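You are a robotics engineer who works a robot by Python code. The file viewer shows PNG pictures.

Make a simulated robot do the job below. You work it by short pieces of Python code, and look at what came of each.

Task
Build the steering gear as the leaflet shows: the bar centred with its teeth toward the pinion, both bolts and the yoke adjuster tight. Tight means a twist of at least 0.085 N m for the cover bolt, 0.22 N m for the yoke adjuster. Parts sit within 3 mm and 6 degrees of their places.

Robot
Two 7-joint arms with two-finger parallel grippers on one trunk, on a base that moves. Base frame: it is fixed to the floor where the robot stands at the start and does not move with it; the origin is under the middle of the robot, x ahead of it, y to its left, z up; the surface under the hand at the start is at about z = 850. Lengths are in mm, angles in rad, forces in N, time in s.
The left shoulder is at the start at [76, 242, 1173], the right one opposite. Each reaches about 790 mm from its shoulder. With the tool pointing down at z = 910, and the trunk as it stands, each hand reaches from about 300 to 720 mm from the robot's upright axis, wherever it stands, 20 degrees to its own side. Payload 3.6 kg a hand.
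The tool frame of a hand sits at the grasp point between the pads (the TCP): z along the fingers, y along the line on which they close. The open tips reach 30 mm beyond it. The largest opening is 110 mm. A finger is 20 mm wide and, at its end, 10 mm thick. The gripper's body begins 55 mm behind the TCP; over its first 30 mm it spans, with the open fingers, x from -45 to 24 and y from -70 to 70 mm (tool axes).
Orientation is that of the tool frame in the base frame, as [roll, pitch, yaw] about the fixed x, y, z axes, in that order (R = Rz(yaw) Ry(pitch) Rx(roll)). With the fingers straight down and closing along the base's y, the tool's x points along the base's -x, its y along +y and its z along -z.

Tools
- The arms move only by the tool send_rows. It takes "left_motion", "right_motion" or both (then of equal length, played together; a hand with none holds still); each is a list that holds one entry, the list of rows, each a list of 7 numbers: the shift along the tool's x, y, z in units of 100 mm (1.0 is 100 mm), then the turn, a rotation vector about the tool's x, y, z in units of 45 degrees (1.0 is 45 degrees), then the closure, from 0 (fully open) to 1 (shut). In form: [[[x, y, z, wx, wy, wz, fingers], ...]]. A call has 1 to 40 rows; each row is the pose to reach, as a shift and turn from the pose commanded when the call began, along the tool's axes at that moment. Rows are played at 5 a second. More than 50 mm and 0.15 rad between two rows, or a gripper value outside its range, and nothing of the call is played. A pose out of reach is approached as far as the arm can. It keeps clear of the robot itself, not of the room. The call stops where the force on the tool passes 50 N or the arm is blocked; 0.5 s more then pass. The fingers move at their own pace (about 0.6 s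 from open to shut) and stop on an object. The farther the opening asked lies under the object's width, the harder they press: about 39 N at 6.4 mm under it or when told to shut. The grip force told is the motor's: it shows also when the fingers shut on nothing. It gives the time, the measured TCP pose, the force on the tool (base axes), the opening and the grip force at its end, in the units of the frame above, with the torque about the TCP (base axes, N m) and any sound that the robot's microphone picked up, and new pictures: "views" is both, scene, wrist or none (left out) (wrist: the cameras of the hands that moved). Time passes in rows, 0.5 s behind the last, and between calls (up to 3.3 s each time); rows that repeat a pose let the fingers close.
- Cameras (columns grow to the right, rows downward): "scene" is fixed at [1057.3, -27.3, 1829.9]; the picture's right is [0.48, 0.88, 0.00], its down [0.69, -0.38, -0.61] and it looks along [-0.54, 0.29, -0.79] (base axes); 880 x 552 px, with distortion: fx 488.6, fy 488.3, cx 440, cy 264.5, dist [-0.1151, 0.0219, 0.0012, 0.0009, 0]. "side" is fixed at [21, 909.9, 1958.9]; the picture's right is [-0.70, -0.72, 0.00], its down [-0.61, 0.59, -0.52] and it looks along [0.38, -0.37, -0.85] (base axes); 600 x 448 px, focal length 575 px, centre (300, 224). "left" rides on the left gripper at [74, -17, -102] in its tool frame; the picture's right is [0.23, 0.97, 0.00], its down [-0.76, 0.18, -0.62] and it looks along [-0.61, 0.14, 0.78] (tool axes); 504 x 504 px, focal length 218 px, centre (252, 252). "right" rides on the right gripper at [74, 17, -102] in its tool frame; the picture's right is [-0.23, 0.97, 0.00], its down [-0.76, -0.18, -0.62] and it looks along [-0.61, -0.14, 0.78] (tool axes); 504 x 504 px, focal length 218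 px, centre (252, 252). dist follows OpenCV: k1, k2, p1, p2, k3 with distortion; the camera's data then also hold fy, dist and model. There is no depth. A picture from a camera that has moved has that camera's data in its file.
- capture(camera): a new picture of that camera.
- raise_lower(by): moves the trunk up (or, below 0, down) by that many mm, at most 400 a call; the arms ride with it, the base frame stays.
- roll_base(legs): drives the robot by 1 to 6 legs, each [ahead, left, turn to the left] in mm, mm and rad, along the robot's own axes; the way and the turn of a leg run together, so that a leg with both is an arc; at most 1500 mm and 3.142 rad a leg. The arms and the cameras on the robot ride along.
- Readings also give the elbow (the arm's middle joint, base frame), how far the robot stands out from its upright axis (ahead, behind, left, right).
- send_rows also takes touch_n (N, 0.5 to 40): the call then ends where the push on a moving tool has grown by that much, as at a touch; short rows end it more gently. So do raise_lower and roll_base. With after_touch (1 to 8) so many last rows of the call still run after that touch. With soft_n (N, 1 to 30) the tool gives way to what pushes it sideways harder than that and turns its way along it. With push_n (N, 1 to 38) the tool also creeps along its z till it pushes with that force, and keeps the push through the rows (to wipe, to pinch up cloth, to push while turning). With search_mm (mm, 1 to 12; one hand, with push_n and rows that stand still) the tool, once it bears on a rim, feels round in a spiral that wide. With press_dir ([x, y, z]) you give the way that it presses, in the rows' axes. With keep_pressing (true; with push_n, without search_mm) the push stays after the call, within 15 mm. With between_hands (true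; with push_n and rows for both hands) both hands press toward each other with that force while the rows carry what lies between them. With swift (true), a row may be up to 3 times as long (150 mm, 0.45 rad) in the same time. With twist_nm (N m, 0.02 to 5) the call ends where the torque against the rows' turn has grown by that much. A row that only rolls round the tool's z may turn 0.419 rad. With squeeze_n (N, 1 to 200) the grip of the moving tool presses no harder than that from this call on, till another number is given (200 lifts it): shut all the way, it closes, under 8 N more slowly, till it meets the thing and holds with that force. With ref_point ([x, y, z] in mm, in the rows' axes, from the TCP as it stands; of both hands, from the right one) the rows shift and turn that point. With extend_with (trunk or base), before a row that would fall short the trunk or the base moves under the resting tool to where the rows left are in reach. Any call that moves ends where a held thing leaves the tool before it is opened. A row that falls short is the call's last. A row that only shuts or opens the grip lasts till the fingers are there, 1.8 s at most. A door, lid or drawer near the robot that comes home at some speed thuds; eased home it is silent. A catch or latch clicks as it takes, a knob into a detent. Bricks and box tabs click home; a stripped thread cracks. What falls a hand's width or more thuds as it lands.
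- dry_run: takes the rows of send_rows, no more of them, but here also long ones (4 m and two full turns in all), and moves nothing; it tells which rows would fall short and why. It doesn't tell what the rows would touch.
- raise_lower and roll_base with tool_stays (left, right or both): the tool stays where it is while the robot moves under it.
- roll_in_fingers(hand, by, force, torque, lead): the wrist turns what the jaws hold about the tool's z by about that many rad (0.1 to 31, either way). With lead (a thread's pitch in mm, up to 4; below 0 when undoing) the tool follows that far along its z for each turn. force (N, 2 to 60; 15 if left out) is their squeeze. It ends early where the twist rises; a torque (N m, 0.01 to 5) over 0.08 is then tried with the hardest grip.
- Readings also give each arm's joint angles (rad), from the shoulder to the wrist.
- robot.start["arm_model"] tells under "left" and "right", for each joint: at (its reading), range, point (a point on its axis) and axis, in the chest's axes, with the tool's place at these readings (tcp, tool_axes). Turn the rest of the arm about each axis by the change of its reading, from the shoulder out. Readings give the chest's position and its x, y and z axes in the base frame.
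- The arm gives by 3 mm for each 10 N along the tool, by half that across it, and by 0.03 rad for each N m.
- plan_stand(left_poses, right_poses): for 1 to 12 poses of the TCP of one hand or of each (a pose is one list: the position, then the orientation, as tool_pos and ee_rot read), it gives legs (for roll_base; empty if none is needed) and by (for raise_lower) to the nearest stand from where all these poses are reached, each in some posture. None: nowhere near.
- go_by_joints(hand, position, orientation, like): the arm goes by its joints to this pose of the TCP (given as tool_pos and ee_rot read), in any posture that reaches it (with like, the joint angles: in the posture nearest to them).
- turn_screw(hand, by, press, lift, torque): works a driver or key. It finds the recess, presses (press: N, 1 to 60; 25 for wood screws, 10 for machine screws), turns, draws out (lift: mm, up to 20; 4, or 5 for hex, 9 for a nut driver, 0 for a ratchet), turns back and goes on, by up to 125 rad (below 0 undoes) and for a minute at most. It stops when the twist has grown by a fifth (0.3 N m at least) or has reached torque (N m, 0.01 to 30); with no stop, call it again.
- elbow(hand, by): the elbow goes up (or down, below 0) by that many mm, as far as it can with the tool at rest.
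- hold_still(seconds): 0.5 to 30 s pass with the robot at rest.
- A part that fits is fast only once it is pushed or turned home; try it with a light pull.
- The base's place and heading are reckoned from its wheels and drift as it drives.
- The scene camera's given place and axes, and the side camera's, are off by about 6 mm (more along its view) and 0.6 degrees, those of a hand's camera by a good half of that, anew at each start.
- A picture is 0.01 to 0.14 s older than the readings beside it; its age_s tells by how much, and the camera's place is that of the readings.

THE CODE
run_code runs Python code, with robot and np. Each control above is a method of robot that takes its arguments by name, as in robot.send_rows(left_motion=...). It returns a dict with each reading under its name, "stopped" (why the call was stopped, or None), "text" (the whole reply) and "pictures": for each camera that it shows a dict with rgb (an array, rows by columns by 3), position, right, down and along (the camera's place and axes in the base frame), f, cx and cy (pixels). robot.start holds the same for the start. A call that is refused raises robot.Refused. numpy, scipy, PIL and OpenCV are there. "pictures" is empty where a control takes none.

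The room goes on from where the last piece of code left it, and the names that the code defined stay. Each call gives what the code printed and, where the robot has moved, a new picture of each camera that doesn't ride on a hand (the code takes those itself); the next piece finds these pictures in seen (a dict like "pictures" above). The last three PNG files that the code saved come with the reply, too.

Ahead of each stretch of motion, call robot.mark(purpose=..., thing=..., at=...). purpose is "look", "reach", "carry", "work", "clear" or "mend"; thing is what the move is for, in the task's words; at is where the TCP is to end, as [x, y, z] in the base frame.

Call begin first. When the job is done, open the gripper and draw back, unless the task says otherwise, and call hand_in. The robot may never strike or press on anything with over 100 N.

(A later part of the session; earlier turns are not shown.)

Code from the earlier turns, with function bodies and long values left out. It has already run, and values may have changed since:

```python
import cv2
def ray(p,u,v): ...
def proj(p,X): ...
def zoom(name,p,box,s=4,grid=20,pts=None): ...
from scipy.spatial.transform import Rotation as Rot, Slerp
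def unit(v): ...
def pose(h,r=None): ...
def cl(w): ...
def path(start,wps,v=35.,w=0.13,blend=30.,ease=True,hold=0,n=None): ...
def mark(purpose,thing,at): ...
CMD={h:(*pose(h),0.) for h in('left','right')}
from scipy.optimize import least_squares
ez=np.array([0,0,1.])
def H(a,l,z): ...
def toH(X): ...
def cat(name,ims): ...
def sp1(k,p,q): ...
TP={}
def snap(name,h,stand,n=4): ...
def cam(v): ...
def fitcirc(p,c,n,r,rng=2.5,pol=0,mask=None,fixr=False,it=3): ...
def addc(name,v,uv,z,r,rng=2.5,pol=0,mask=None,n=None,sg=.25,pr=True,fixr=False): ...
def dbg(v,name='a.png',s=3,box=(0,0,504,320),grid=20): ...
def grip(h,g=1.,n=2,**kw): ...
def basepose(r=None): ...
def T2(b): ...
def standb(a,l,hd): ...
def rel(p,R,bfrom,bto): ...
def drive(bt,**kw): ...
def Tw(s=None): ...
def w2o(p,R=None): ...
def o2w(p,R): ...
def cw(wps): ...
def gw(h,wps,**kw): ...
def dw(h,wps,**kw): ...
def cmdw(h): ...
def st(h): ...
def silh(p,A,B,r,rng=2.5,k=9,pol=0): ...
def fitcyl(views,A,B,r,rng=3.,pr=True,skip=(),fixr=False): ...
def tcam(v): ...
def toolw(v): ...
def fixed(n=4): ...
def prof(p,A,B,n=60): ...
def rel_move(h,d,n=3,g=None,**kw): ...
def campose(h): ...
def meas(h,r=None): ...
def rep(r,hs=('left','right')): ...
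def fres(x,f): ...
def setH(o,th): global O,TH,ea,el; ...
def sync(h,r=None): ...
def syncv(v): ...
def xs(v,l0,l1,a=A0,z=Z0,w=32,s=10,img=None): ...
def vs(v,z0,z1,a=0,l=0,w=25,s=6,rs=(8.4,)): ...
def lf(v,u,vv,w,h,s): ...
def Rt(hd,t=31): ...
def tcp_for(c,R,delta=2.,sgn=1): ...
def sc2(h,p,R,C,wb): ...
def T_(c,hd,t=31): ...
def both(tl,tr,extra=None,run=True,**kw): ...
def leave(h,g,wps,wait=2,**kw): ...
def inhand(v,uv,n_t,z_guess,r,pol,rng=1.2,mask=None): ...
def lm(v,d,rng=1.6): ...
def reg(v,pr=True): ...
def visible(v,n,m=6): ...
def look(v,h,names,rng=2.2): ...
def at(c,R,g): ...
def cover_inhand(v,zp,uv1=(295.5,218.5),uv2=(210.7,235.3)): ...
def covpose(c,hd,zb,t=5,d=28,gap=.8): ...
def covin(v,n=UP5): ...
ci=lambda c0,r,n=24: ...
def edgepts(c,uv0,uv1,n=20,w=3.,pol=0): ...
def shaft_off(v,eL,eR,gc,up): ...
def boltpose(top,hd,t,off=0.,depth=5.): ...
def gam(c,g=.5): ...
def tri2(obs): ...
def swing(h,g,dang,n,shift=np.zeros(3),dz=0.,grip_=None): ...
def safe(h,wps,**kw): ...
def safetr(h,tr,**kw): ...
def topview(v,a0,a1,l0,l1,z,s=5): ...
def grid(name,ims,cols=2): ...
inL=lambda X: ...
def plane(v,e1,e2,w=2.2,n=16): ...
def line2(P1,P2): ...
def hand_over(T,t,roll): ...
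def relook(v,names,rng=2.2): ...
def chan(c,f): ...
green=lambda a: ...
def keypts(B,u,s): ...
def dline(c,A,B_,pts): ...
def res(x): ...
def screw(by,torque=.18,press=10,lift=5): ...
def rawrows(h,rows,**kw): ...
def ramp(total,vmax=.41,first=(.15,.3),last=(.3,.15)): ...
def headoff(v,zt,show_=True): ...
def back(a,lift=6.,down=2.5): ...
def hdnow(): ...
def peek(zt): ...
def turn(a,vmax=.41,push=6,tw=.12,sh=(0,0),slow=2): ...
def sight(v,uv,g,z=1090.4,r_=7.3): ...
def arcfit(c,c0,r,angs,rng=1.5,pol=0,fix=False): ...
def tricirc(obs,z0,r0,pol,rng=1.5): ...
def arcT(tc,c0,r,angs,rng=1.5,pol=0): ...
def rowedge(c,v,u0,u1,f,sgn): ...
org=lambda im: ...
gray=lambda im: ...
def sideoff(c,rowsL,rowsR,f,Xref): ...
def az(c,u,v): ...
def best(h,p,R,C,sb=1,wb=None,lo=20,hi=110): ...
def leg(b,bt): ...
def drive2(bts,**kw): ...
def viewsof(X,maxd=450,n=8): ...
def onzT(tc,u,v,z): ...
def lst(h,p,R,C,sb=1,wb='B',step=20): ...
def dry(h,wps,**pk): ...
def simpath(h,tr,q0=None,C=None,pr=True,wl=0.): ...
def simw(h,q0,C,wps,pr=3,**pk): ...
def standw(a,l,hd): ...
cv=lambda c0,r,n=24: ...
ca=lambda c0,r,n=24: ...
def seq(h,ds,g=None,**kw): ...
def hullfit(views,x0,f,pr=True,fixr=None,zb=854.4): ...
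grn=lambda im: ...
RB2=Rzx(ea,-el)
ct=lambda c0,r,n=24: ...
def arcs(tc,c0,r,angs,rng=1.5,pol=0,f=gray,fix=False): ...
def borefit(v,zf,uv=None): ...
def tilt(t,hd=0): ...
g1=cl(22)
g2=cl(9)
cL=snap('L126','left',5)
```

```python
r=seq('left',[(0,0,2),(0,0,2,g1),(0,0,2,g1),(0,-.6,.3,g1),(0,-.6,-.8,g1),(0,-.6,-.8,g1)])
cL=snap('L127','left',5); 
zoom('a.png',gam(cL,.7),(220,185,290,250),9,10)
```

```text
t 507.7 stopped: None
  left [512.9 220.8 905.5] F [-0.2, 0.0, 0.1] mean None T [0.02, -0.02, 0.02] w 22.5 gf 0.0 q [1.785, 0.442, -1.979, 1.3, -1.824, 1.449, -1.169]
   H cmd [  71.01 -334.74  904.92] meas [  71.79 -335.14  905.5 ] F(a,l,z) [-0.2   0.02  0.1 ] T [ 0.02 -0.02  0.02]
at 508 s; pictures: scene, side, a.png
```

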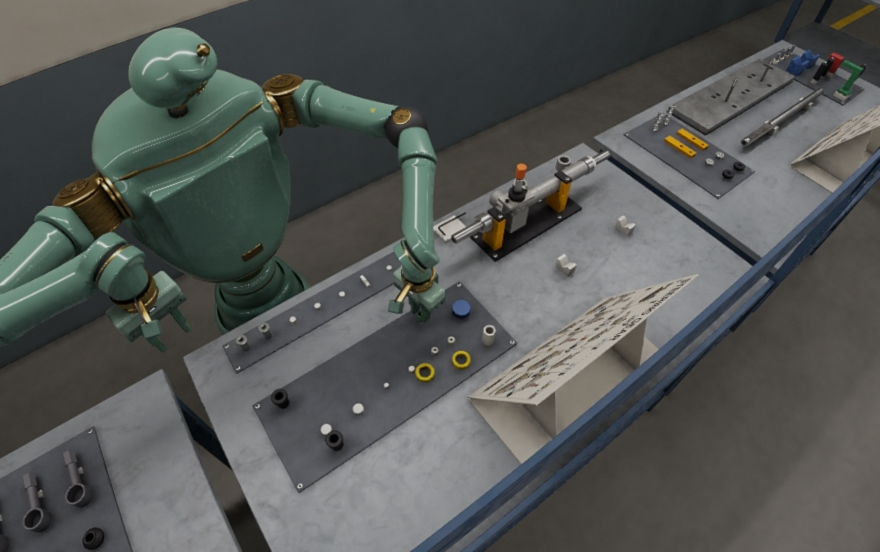

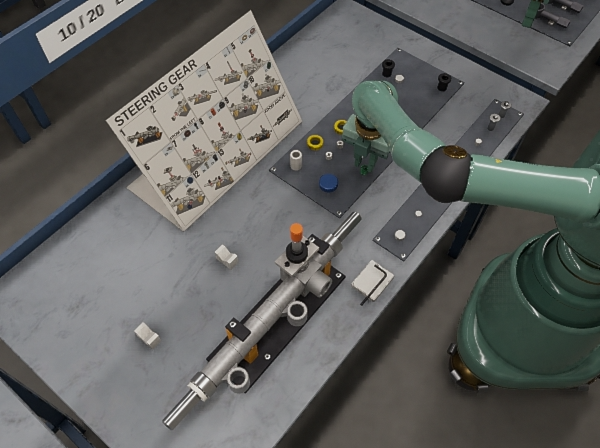

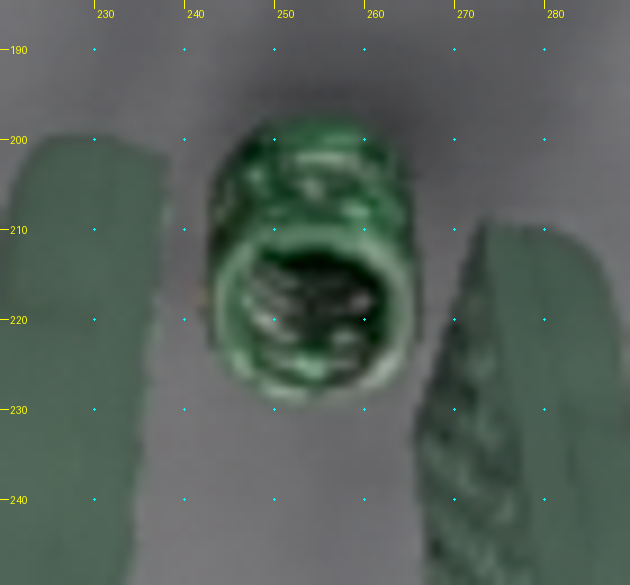

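```python
r=seq('left',[(-1.0,.5,-.4),(-1.0,.5,-.4)])
z=toH(o2w(*pose('left'))[0])[2]; print(z)
if 904.9<=z<=905.5:
    r=seq('left',[(0,0,0,1.),(0,0,0,1.)],squeeze_n=7)
cL=snap('L128','left',5); 
zoom('a.png',gam(cL,.7),(220,185,290,250),9,10)
```

```text
t 508.2 stopped: None
  left [511.6 220.3 904.4] F [-0.3, -0.2, -0.2] mean None T [-0.01, -0.03, 0.03] w 22.5 gf 0.1 q [1.785, 0.445, -1.981, 1.306, -1.826, 1.447, -1.164]
   H cmd [  70.01 -334.24  904.52] meas [  70.44 -335.52  904.4 ] F(a,l,z) [-0.32 -0.16 -0.2 ] T [-0.01 -0.03  0.03]
904.4
at 508 s; pictures: scene, side, a.png
```

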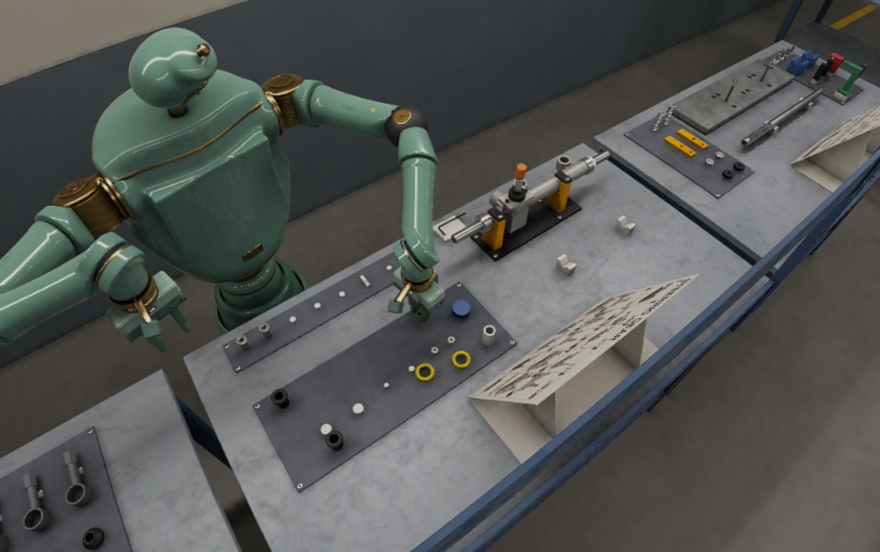

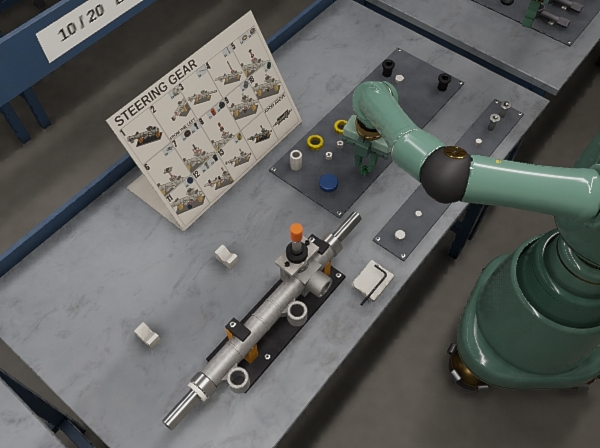

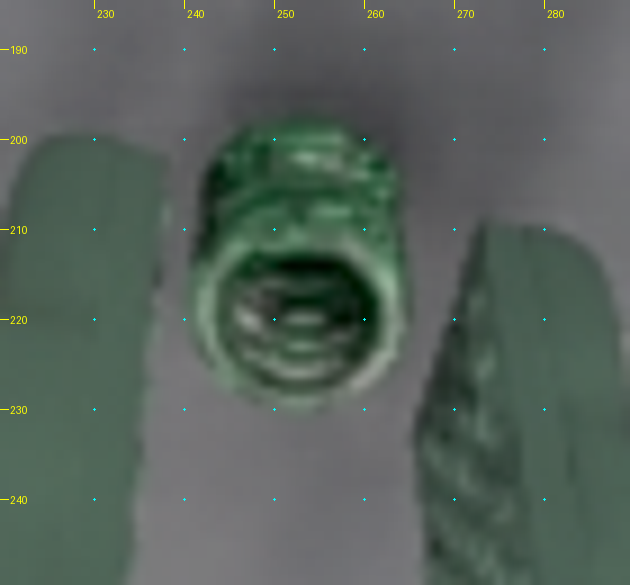

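```python
r=seq('left',[(0,0,.45),(0,0,.45),(0,0,.45,1.),(0,0,.45,1.)],squeeze_n=7)
cL=snap('L129','left',5); 
cat('a.png',[zoom(None,gam(cam(v),.7),(220,185,290,250),9,10) for v in ('L128','L129')])
```

```text
t 509.8 stopped: None
  left [511.3 220.6 904.9] F [-0.5, 0.3, 0.1] mean [0.17, -0.24, 0.04] T [0.01, 0.0, 0.01] w 16.9 gf 8.0 q [1.785, 0.445, -1.981, 1.306, -1.824, 1.449, -1.166]
   H cmd [  70.01 -334.24  904.97] meas [  70.17 -335.19  904.9 ] F(a,l,z) [-0.46  0.36  0.1 ] T [ 0.01 -0.    0.01]
at 510 s; pictures: scene, side, a.png
```

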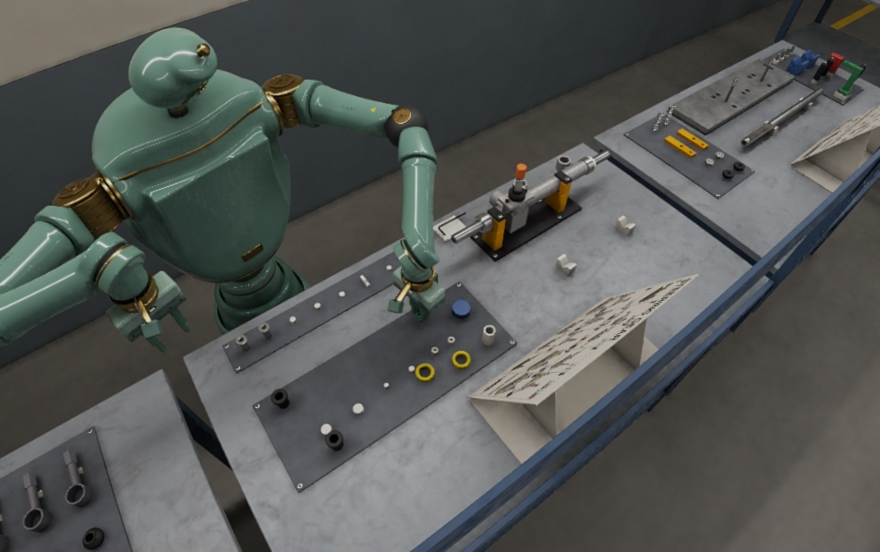

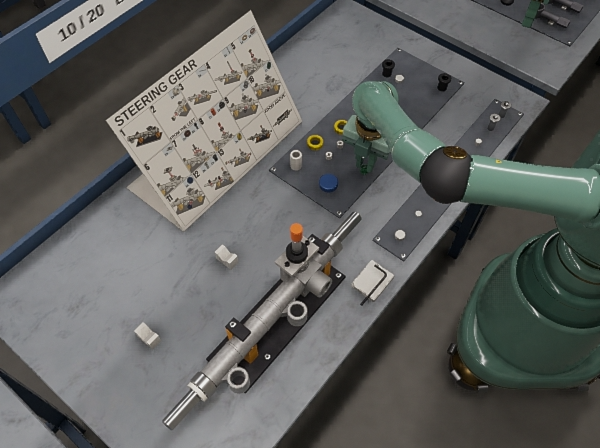

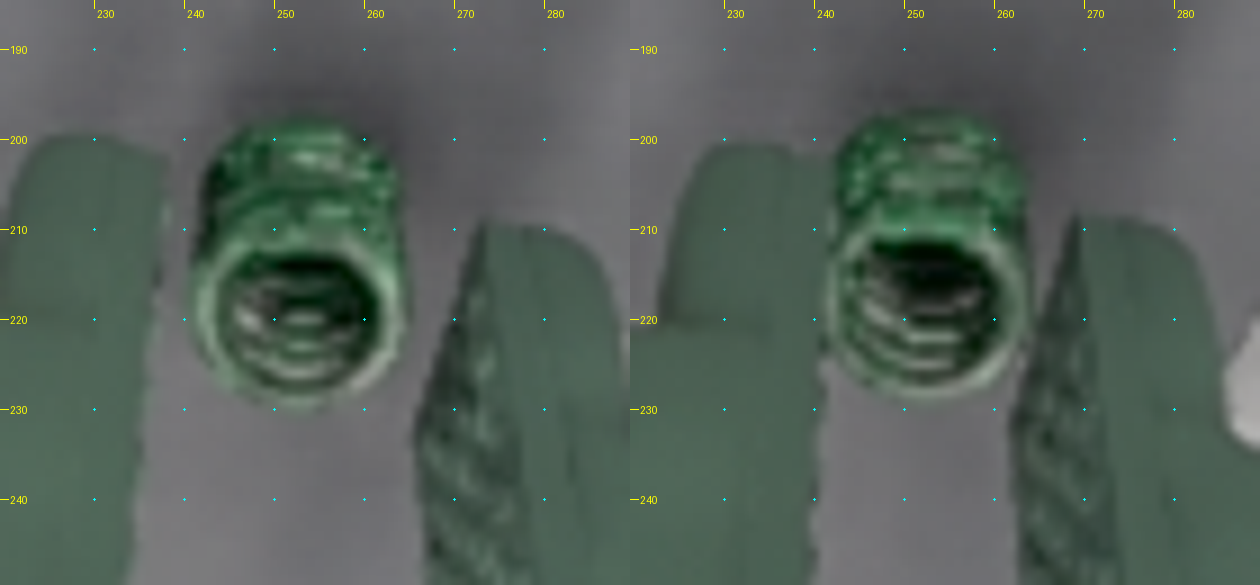

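```python
mark('carry','spring',H(-100,0,944))
r=seq('left',[(0,0,4),(0,0,12)])
cL=snap('L130','left',5); 
cat('a.png',[zoom(None,gam(cam(v),.7),(220,185,290,250),9,10) for v in ('L129','L130')])
p,R=cmdw('left')[:2]
for hd in (0,-6,-12):
    m=[(30,-325,1010,22,hd/3),(-105,-130,1025,70,hd),(-142,-15,958,90,0),(-126,0,945,90,0)]
    w=[(p+25*ez,R,1.)]+[(H(*x[:3]),tilt(*x[3:]),1.) for x in m]
    qs=np.array(simpath('left',path(CMD['left'],cw(w),v=34,w=.12,blend=20),pr=False))
    print(hd,dry('left',w+[(H(-90,0,945),RB2,1.)],v=34,w=.12,blend=20)[1][:60],qs[-1])
```

```text
t 510.6 stopped: None
  left [511.5 220.3 916.7] F [-0.5, 0.5, 0.1] mean None T [0.01, 0.0, 0.03] w 16.9 gf 8.1 q [1.81, 0.45, -1.977, 1.318, -1.819, 1.47, -1.173]
   H cmd [  70.01 -334.24  916.97] meas [  70.34 -335.51  916.7 ] F(a,l,z) [-0.44  0.56  0.1 ] T [ 0.01 -0.    0.03]
0 every row is in reach [ 2.63  2.21 -2.7   1.68 -2.97 -0.48 -0.51]
-6 every row is in reach [ 2.54  2.1  -2.75  1.68 -2.59 -0.52 -0.79]
-12 every row is in reach [ 1.66  1.66 -2.37  1.68 -1.57 -0.99 -1.21]
at 511 s; pictures: scene, side, a.png
```

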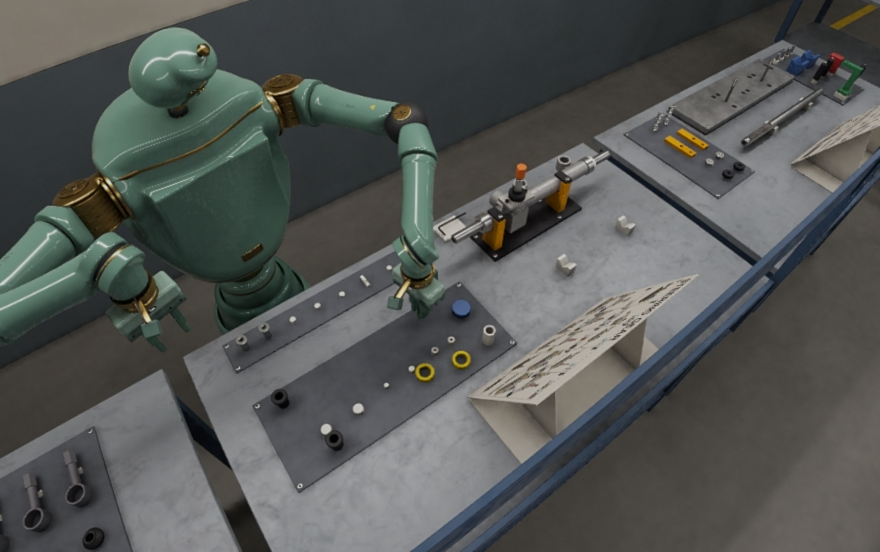

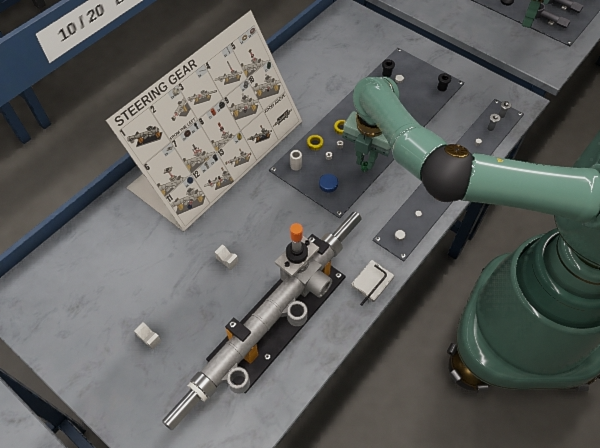

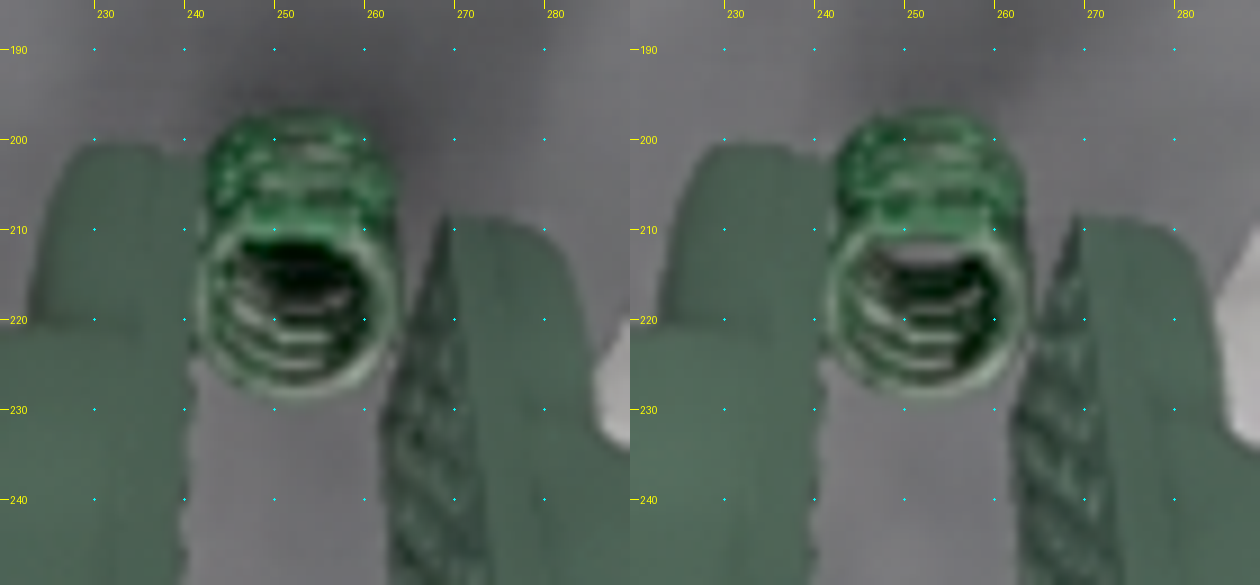

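```python
hd=-10
m=[(30,-325,1010,22,hd/3),(-105,-130,1025,70,hd),(-144,-15,958,90,0),(-127,-1,944,90,0)]
w=[(p+25*ez,R,1.)]+[(H(*x[:3]),tilt(*x[3:]),1.) for x in m]
r=safe('left',w,v=34,w=.12,blend=20)
cL=snap('L131','left',5,n=6); tc=tcam('L131')
zf=29.8+(-100.2-toH(o2w(*pose('left'))[0])[0]); print(zf,borefit('L131',zf))
zoom('a.png',gam(tc,.7),(220,160,295,235),12,10)
```

```text
t 515.0 stopped: None
  left [282.3 531.8 944.7] F [0.1, 0.1, 0.0] mean None T [0.02, 0.0, 0.0] w 16.9 gf 8.8 q [1.923, 1.709, -2.581, 1.689, -1.644, -0.932, -1.215]
   H cmd [-127.   -1.  944.] meas [-127.38   -3.14  944.7 ] F(a,l,z) [0.11 0.09 0.  ] T [ 0.02 -0.    0.  ]
56.98278296196581 (array([-2.54, -0.79, 56.98]), np.float64(20.01), np.float64(0.23))
at 515 s; pictures: scene, side, a.png
```

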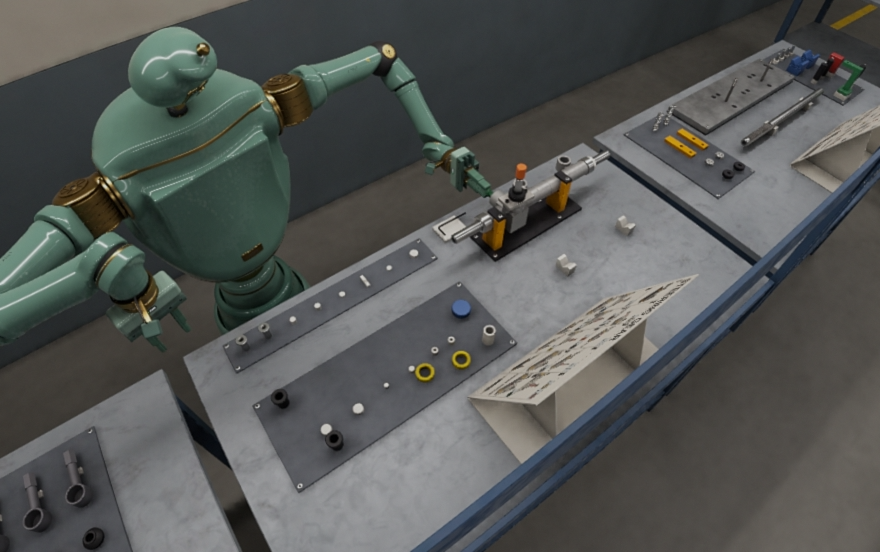

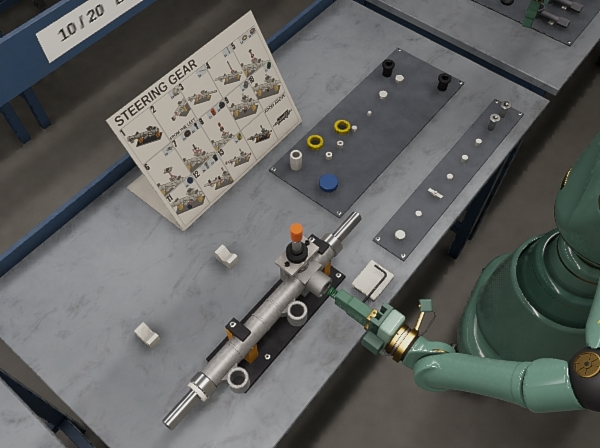

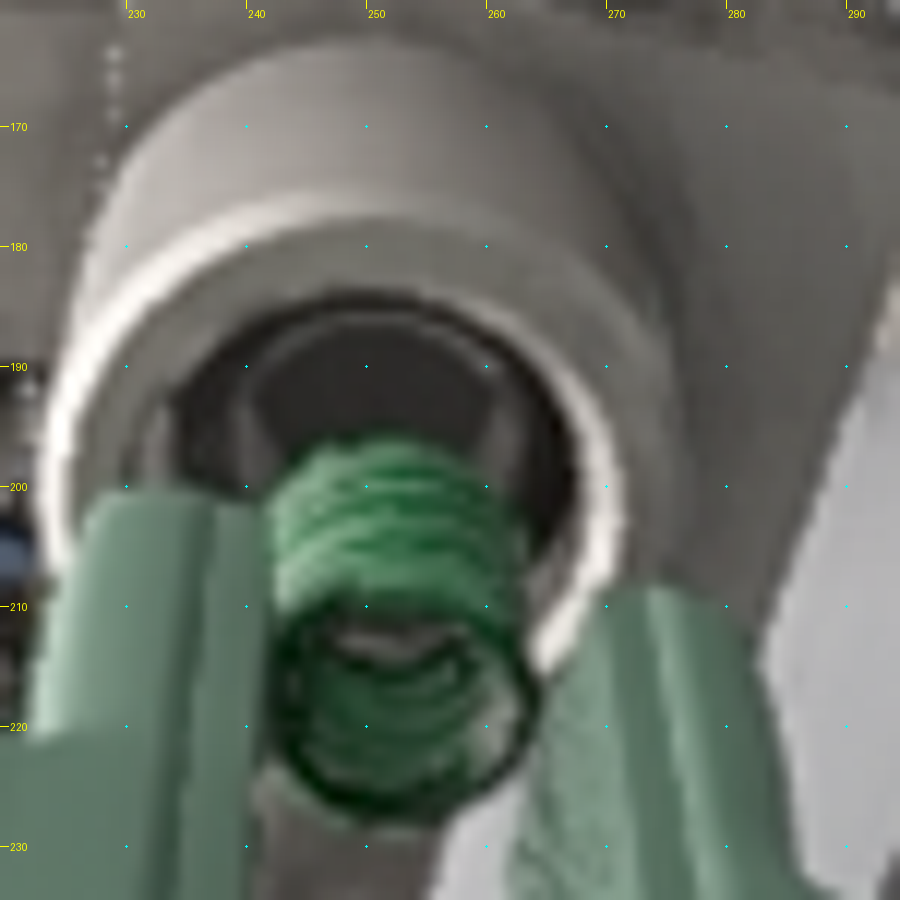

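```python
r=seq('left',[(4,.9,.3),(9,.9,.3),(12.5,.9,.3)])
cL=snap('L132','left',5,n=6); tc=tcam('L132')
zf=57-12.5; print(zf,borefit('L132',zf))
zoom('a.png',gam(tc,.7),(220,160,295,235),12,10)
```

```text
t 515.8 stopped: None
  left [294.9 535.1 943.9] F [0.5, 0.4, 0.5] mean None T [-0.02, -0.01, 0.0] w 16.9 gf 8.0 q [1.913, 1.66, -2.58, 1.669, -1.593, -0.948, -1.22]
   H cmd [-114.5   -0.1  944.3] meas [-114.52   -1.08  943.9 ] F(a,l,z) [0.54 0.34 0.5 ] T [-0.02 -0.01  0.  ]
44.5 (array([-1.12,  0.02, 44.5 ]), np.float64(20.12), np.float64(0.13))
at 516 s; pictures: scene, side, a.png
```

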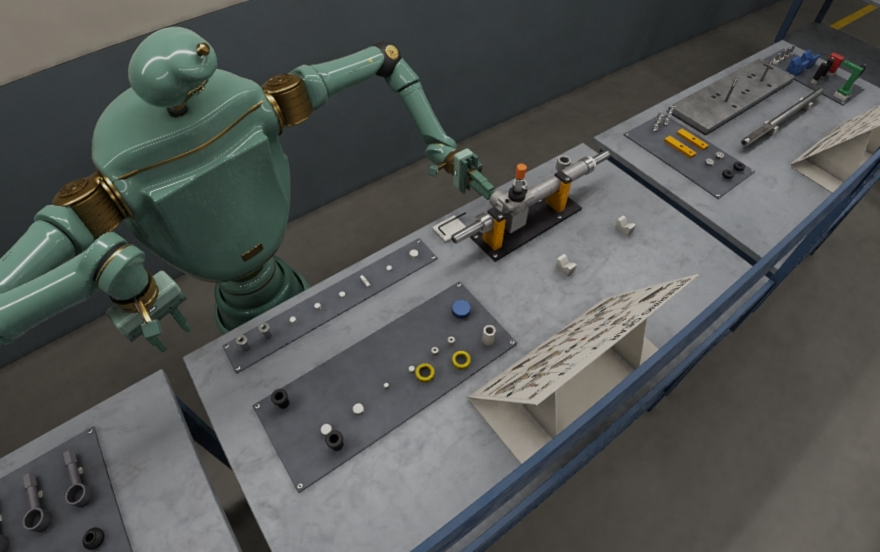

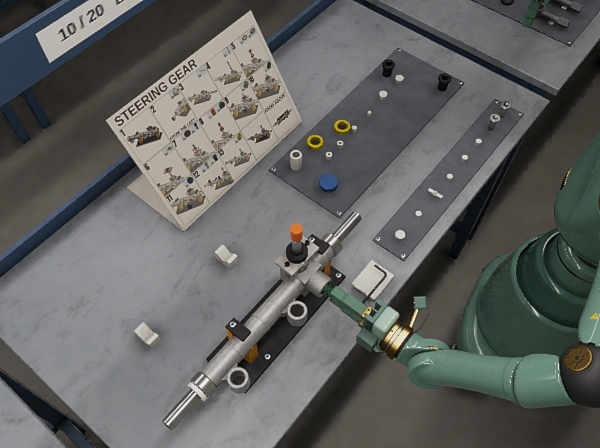

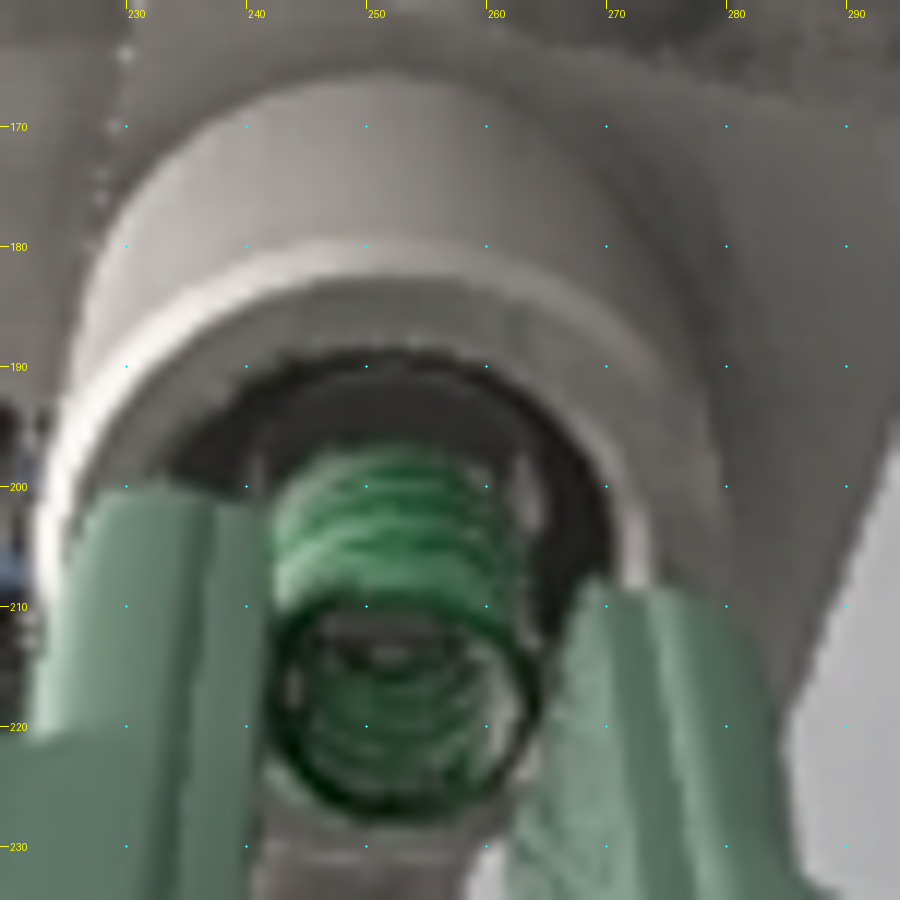

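```python
r=seq('left',[(d,0,0) for d in (1.5,3,4.5,7,10,12.5,13.5,14,14,14)],touch_n=4)
cL=snap('L133','left',5,n=6); tc=tcam('L133')
zf=30.5; print(zf,borefit('L133',zf),borefit('L119',29.1),borefit('L121',30))
cat('a.png',[zoom(None,gam(tcam(v),.6),(215,170,295,250),11,10) for v in ('L119','L133')])
```

```text
t 518.0 stopped: None
  left [308.9 538.1 945.4] F [0.6, 1.2, 0.1] mean [-0.06, 0.25, -0.44] T [0.01, 0.02, -0.01] w 16.9 gf 8.2 q [1.869, 1.595, -2.566, 1.641, -1.518, -0.983, -1.225]
   H cmd [-100.5   -0.1  944.3] meas [-100.3     0.54  945.4 ] F(a,l,z) [0.74 1.12 0.1 ] T [ 0.01  0.02 -0.01]
30.5 (array([ 0.23,  0.12, 30.5 ]), np.float64(20.15), np.float64(0.09)) (array([-0.7, -0.4, 29.1]), np.float64(20.21), np.float64(0.11)) (array([-0.72,  0.31, 30.  ]), np.float64(19.35), np.float64(0.28))
at 518 s; pictures: scene, side, a.png
```

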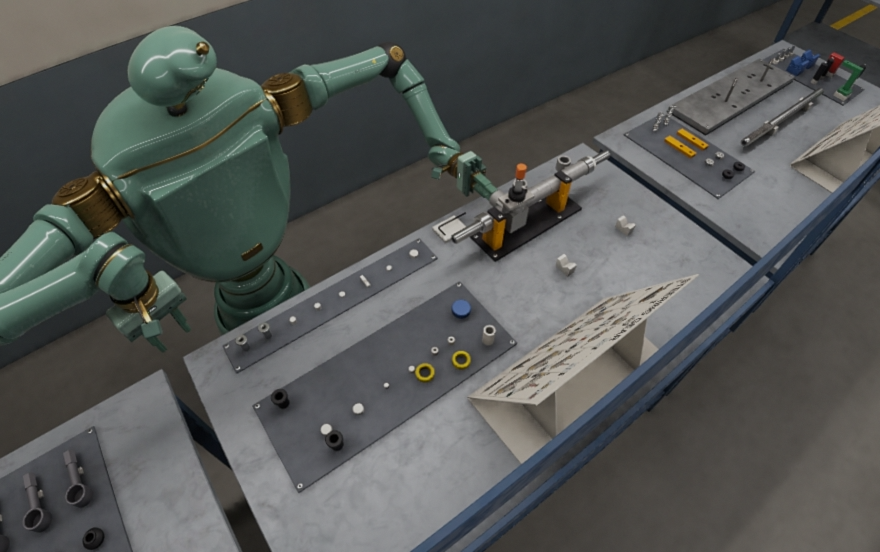

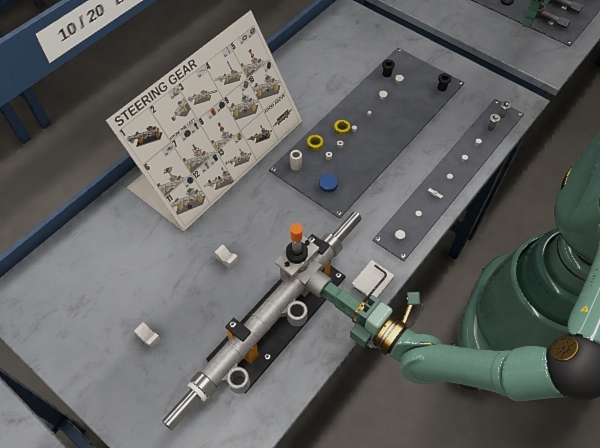

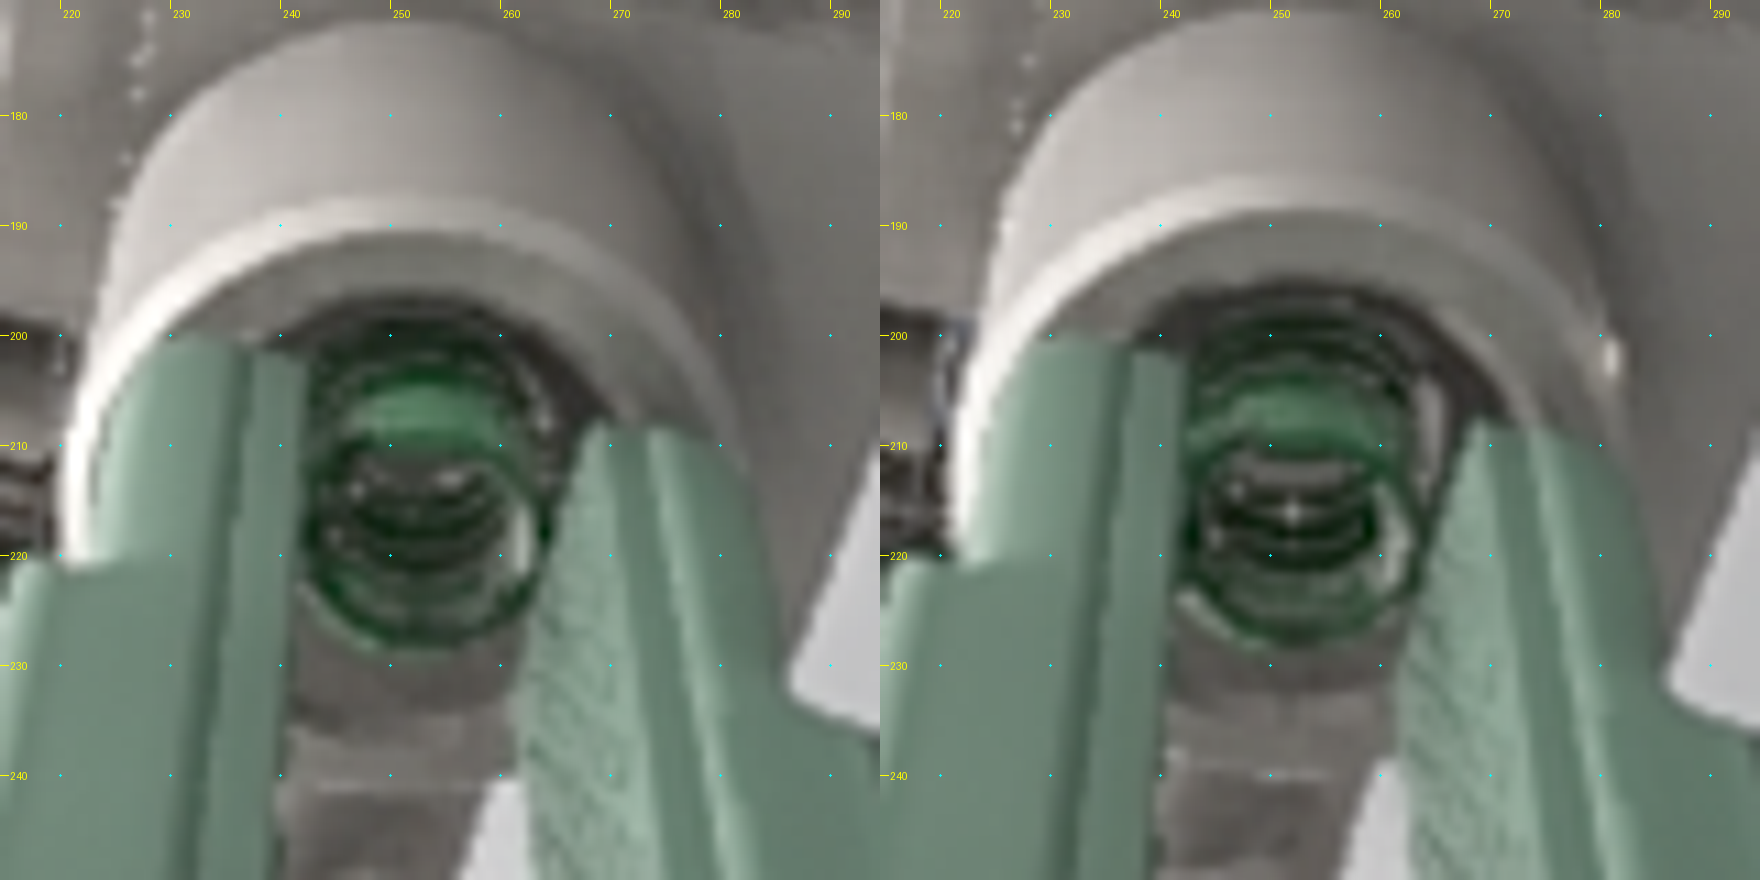

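```python
def g8(v): 
    g=cam(v)['rgb'].astype(np.float32).mean(2); g=np.log(g+12); g=g-cv2.GaussianBlur(g,(0,0),10); return np.clip(128+110*g,0,255).astype(np.uint8)
def track(va,vb,pa,guess=None):
    pb,s,e=cv2.calcOpticalFlowPyrLK(g8(va),g8(vb),pa.astype(np.float32),None if guess is None else guess.astype(np.float32),winSize=(13,13),maxLevel=3,flags=0 if guess is None else cv2.OPTFLOW_USE_INITIAL_FLOW)
    pa2,s2,e=cv2.calcOpticalFlowPyrLK(g8(vb),g8(va),pb,None,winSize=(13,13),maxLevel=3)
    return pb,(s[:,0]>0)&(s2[:,0]>0)&(np.linalg.norm(pa2-pa,axis=1)<.3)
def relposes(ref,far,others):
    mask=np.zeros((504,504),np.uint8); mask[5:250,5:500]=255; mask[190:,195:305]=0
    pa=cv2.goodFeaturesToTrack(g8(ref),250,.02,7,mask=mask)[:,0]; tc=tcam(ref)
    vs_=[far]+others; T=[track(ref,v,pa) for v in vs_]; ok=T[0][1]
    d=np.array([unit(ray(tc,*u)[1]) for u in pa]); o=tc['position']
    p0,R0=TP[ref]; init=[np.r_[R0.T@(TP[v][0]-p0),0,0,0] for v in vs_]
    idx=np.where(ok)[0]; n=len(idx); k=len(vs_)
    def res(x):
        inv=x[6*k:]; out=[]
        for i in range(k):
            t=x[6*i:6*i+3]; Rr=Rot.from_rotvec(x[6*i+3:6*i+6]/200).as_matrix()
            Xh=((o-t)[None]*inv[:,None]/200+d[idx])@Rr  # homogeneous direction from old origin
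            Xc=Xh-o[None]*inv[:,None]/200
            uv=proj(tc,o+Xc*100); e=(uv-T[i][0][idx])*T[i][1][idx,None]; out.append(e.ravel())
        out.append([(x[2]-init[0][2])*20]); out.append((inv-.7)*.02); return np.concatenate(out)
    s=least_squares(res,np.r_[np.concatenate(init),np.full(n,.7)],loss='soft_l1',f_scale=.2,max_nfev=40)
    for i,v in enumerate(vs_): print(v,'shift in tool of',ref,s.x[6*i:6*i+3].round(2),'deg',np.degrees(s.x[6*i+3:6*i+6]/200).round(2),'meas',init[i][:3].round(2))
    print(n,np.median(np.abs(s.fun)))
relposes('L133','L131',['L132','L119','L121'])
```

```text
L131 shift in tool of L133 [  2.92   1.1  -27.08] deg [ 0.06 -0.07 -0.01] meas [  3.7    0.76 -27.08]
L132 shift in tool of L133 [  1.15   0.2  -14.24] deg [0.01 0.03 0.01] meas [  1.63   1.53 -14.22]
L119 shift in tool of L133 [1.03 0.6  1.6 ] deg [ 0.2  -0.34  0.19] meas [1.3  1.4  0.98]
L121 shift in tool of L133 [ 1.56 -0.15  1.42] deg [ 0.13 -0.2   0.23] meas [ 0.31 -0.6   0.07]
152 0.07062500072373723
at 518 s; pictures: none, as the robot has not moved
```

```python
r=seq('left',[(.6,-.6,-.3),(1.15,-1.0,-.6),(1.15,-1.0,-.6),(1.15,-1.0,-.6)],squeeze_n=3)
cL=snap('L134','left',5,n=6); tc=tcam('L134')
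relposes('L133','L131',['L134','L119'])
cat('a.png',[zoom(None,gam(tcam(v),.6),(215,170,295,250),11,10) for v in ('L133','L134')])
```

```text
t 518.9 stopped: None
  left [309.6 536.5 944.2] F [-0.8, -0.2, 0.0] mean [-0.17, 0.27, 0.17] T [-0.01, -0.01, 0.04] w 17.0 gf 5.2 q [1.868, 1.588, -2.567, 1.642, -1.506, -0.988, -1.234]
   H cmd [-99.35  -1.1  943.7 ] meas [-99.75  -1.12 944.2 ] F(a,l,z) [-0.82 -0.1   0.  ] T [-0.01 -0.01  0.04]
L131 shift in tool of L133 [  2.95   1.18 -27.08] deg [ 0.07 -0.07 -0.01] meas [  3.7    0.76 -27.08]
L134 shift in tool of L133 [1.77 0.76 1.33] deg [-0.05  0.01  0.02] meas [1.66 1.2  0.54]
L119 shift in tool of L133 [1.04 0.59 1.6 ] deg [ 0.2  -0.34  0.19] meas [1.3  1.4  0.98]
152 0.06909216183782974
at 519 s; pictures: scene, side, a.png
```

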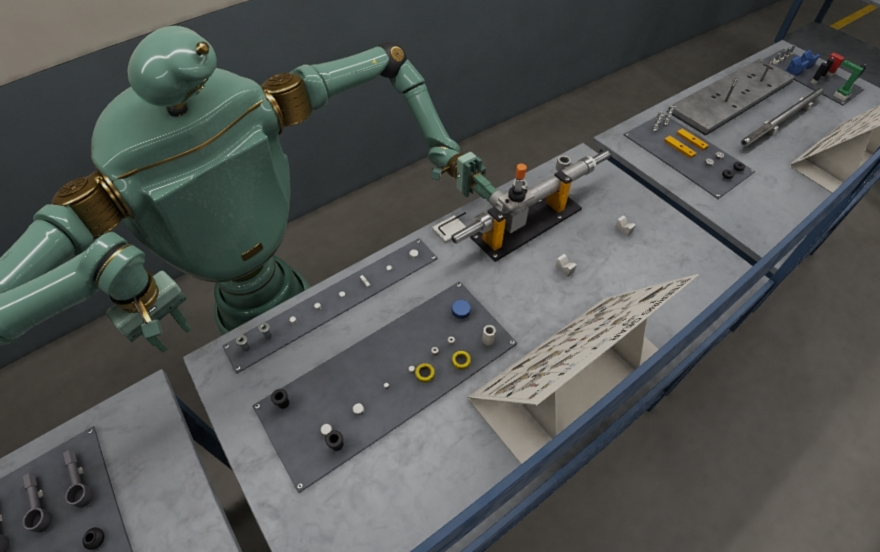

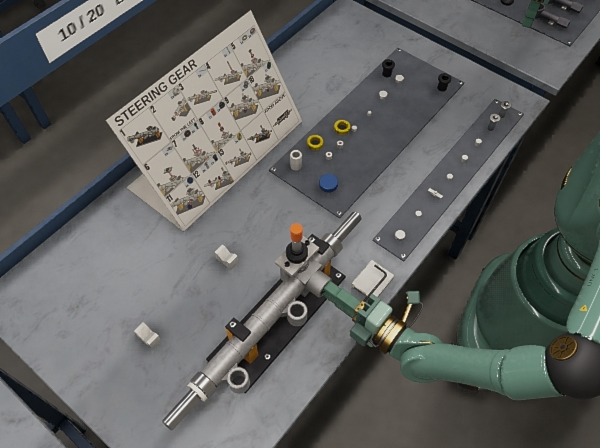

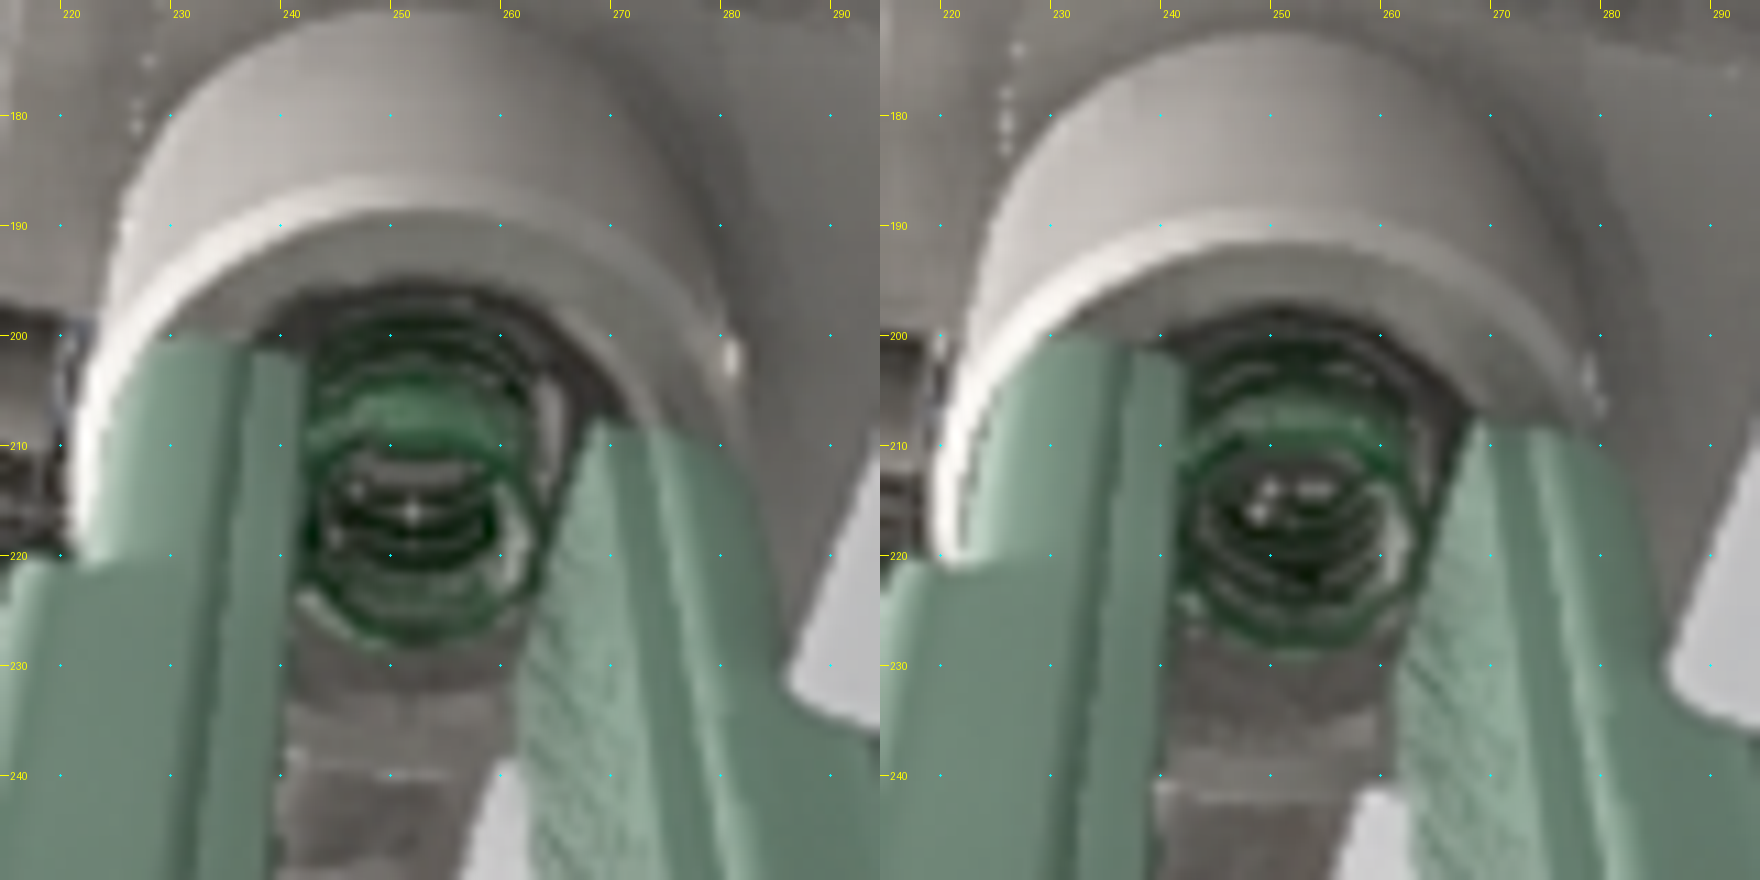

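```python
g1=cl(20.6)
r=seq('left',[(0,.5,0),(0,.5,0),(0,.5,0,g1),(0,.5,0,g1),(0,.5,0,g1)])
cL=snap('L135','left',5,n=8); tc=tcam('L135')
relposes('L133','L131',['L135'])
cat('a.png',[zoom(None,gam(tcam(v),.6),(215,170,295,250),11,10) for v in ('L134','L135')])
```

```text
t 520.0 stopped: None
  left [309.5 537.2 942.9] F [-1.5, 0.2, 0.5] mean [-0.34, -0.25, -0.17] T [0.02, 0.02, 0.02] w 20.9 gf 0.0 q [1.866, 1.585, -2.569, 1.641, -1.503, -0.991, -1.232]
   H cmd [-99.35  -0.6  943.7 ] meas [-99.79  -0.42 942.9 ] F(a,l,z) [-1.46  0.38  0.5 ] T [0.02 0.02 0.02]
L131 shift in tool of L133 [  3.     1.22 -27.08] deg [ 0.08 -0.09  0.  ] meas [  3.7    0.76 -27.08]
L135 shift in tool of L133 [1.5  1.37 1.36] deg [-0.07 -0.   -0.01] meas [0.95 2.5  0.52]
152 0.05051950225183077
at 520 s; pictures: scene, side, a.png
```

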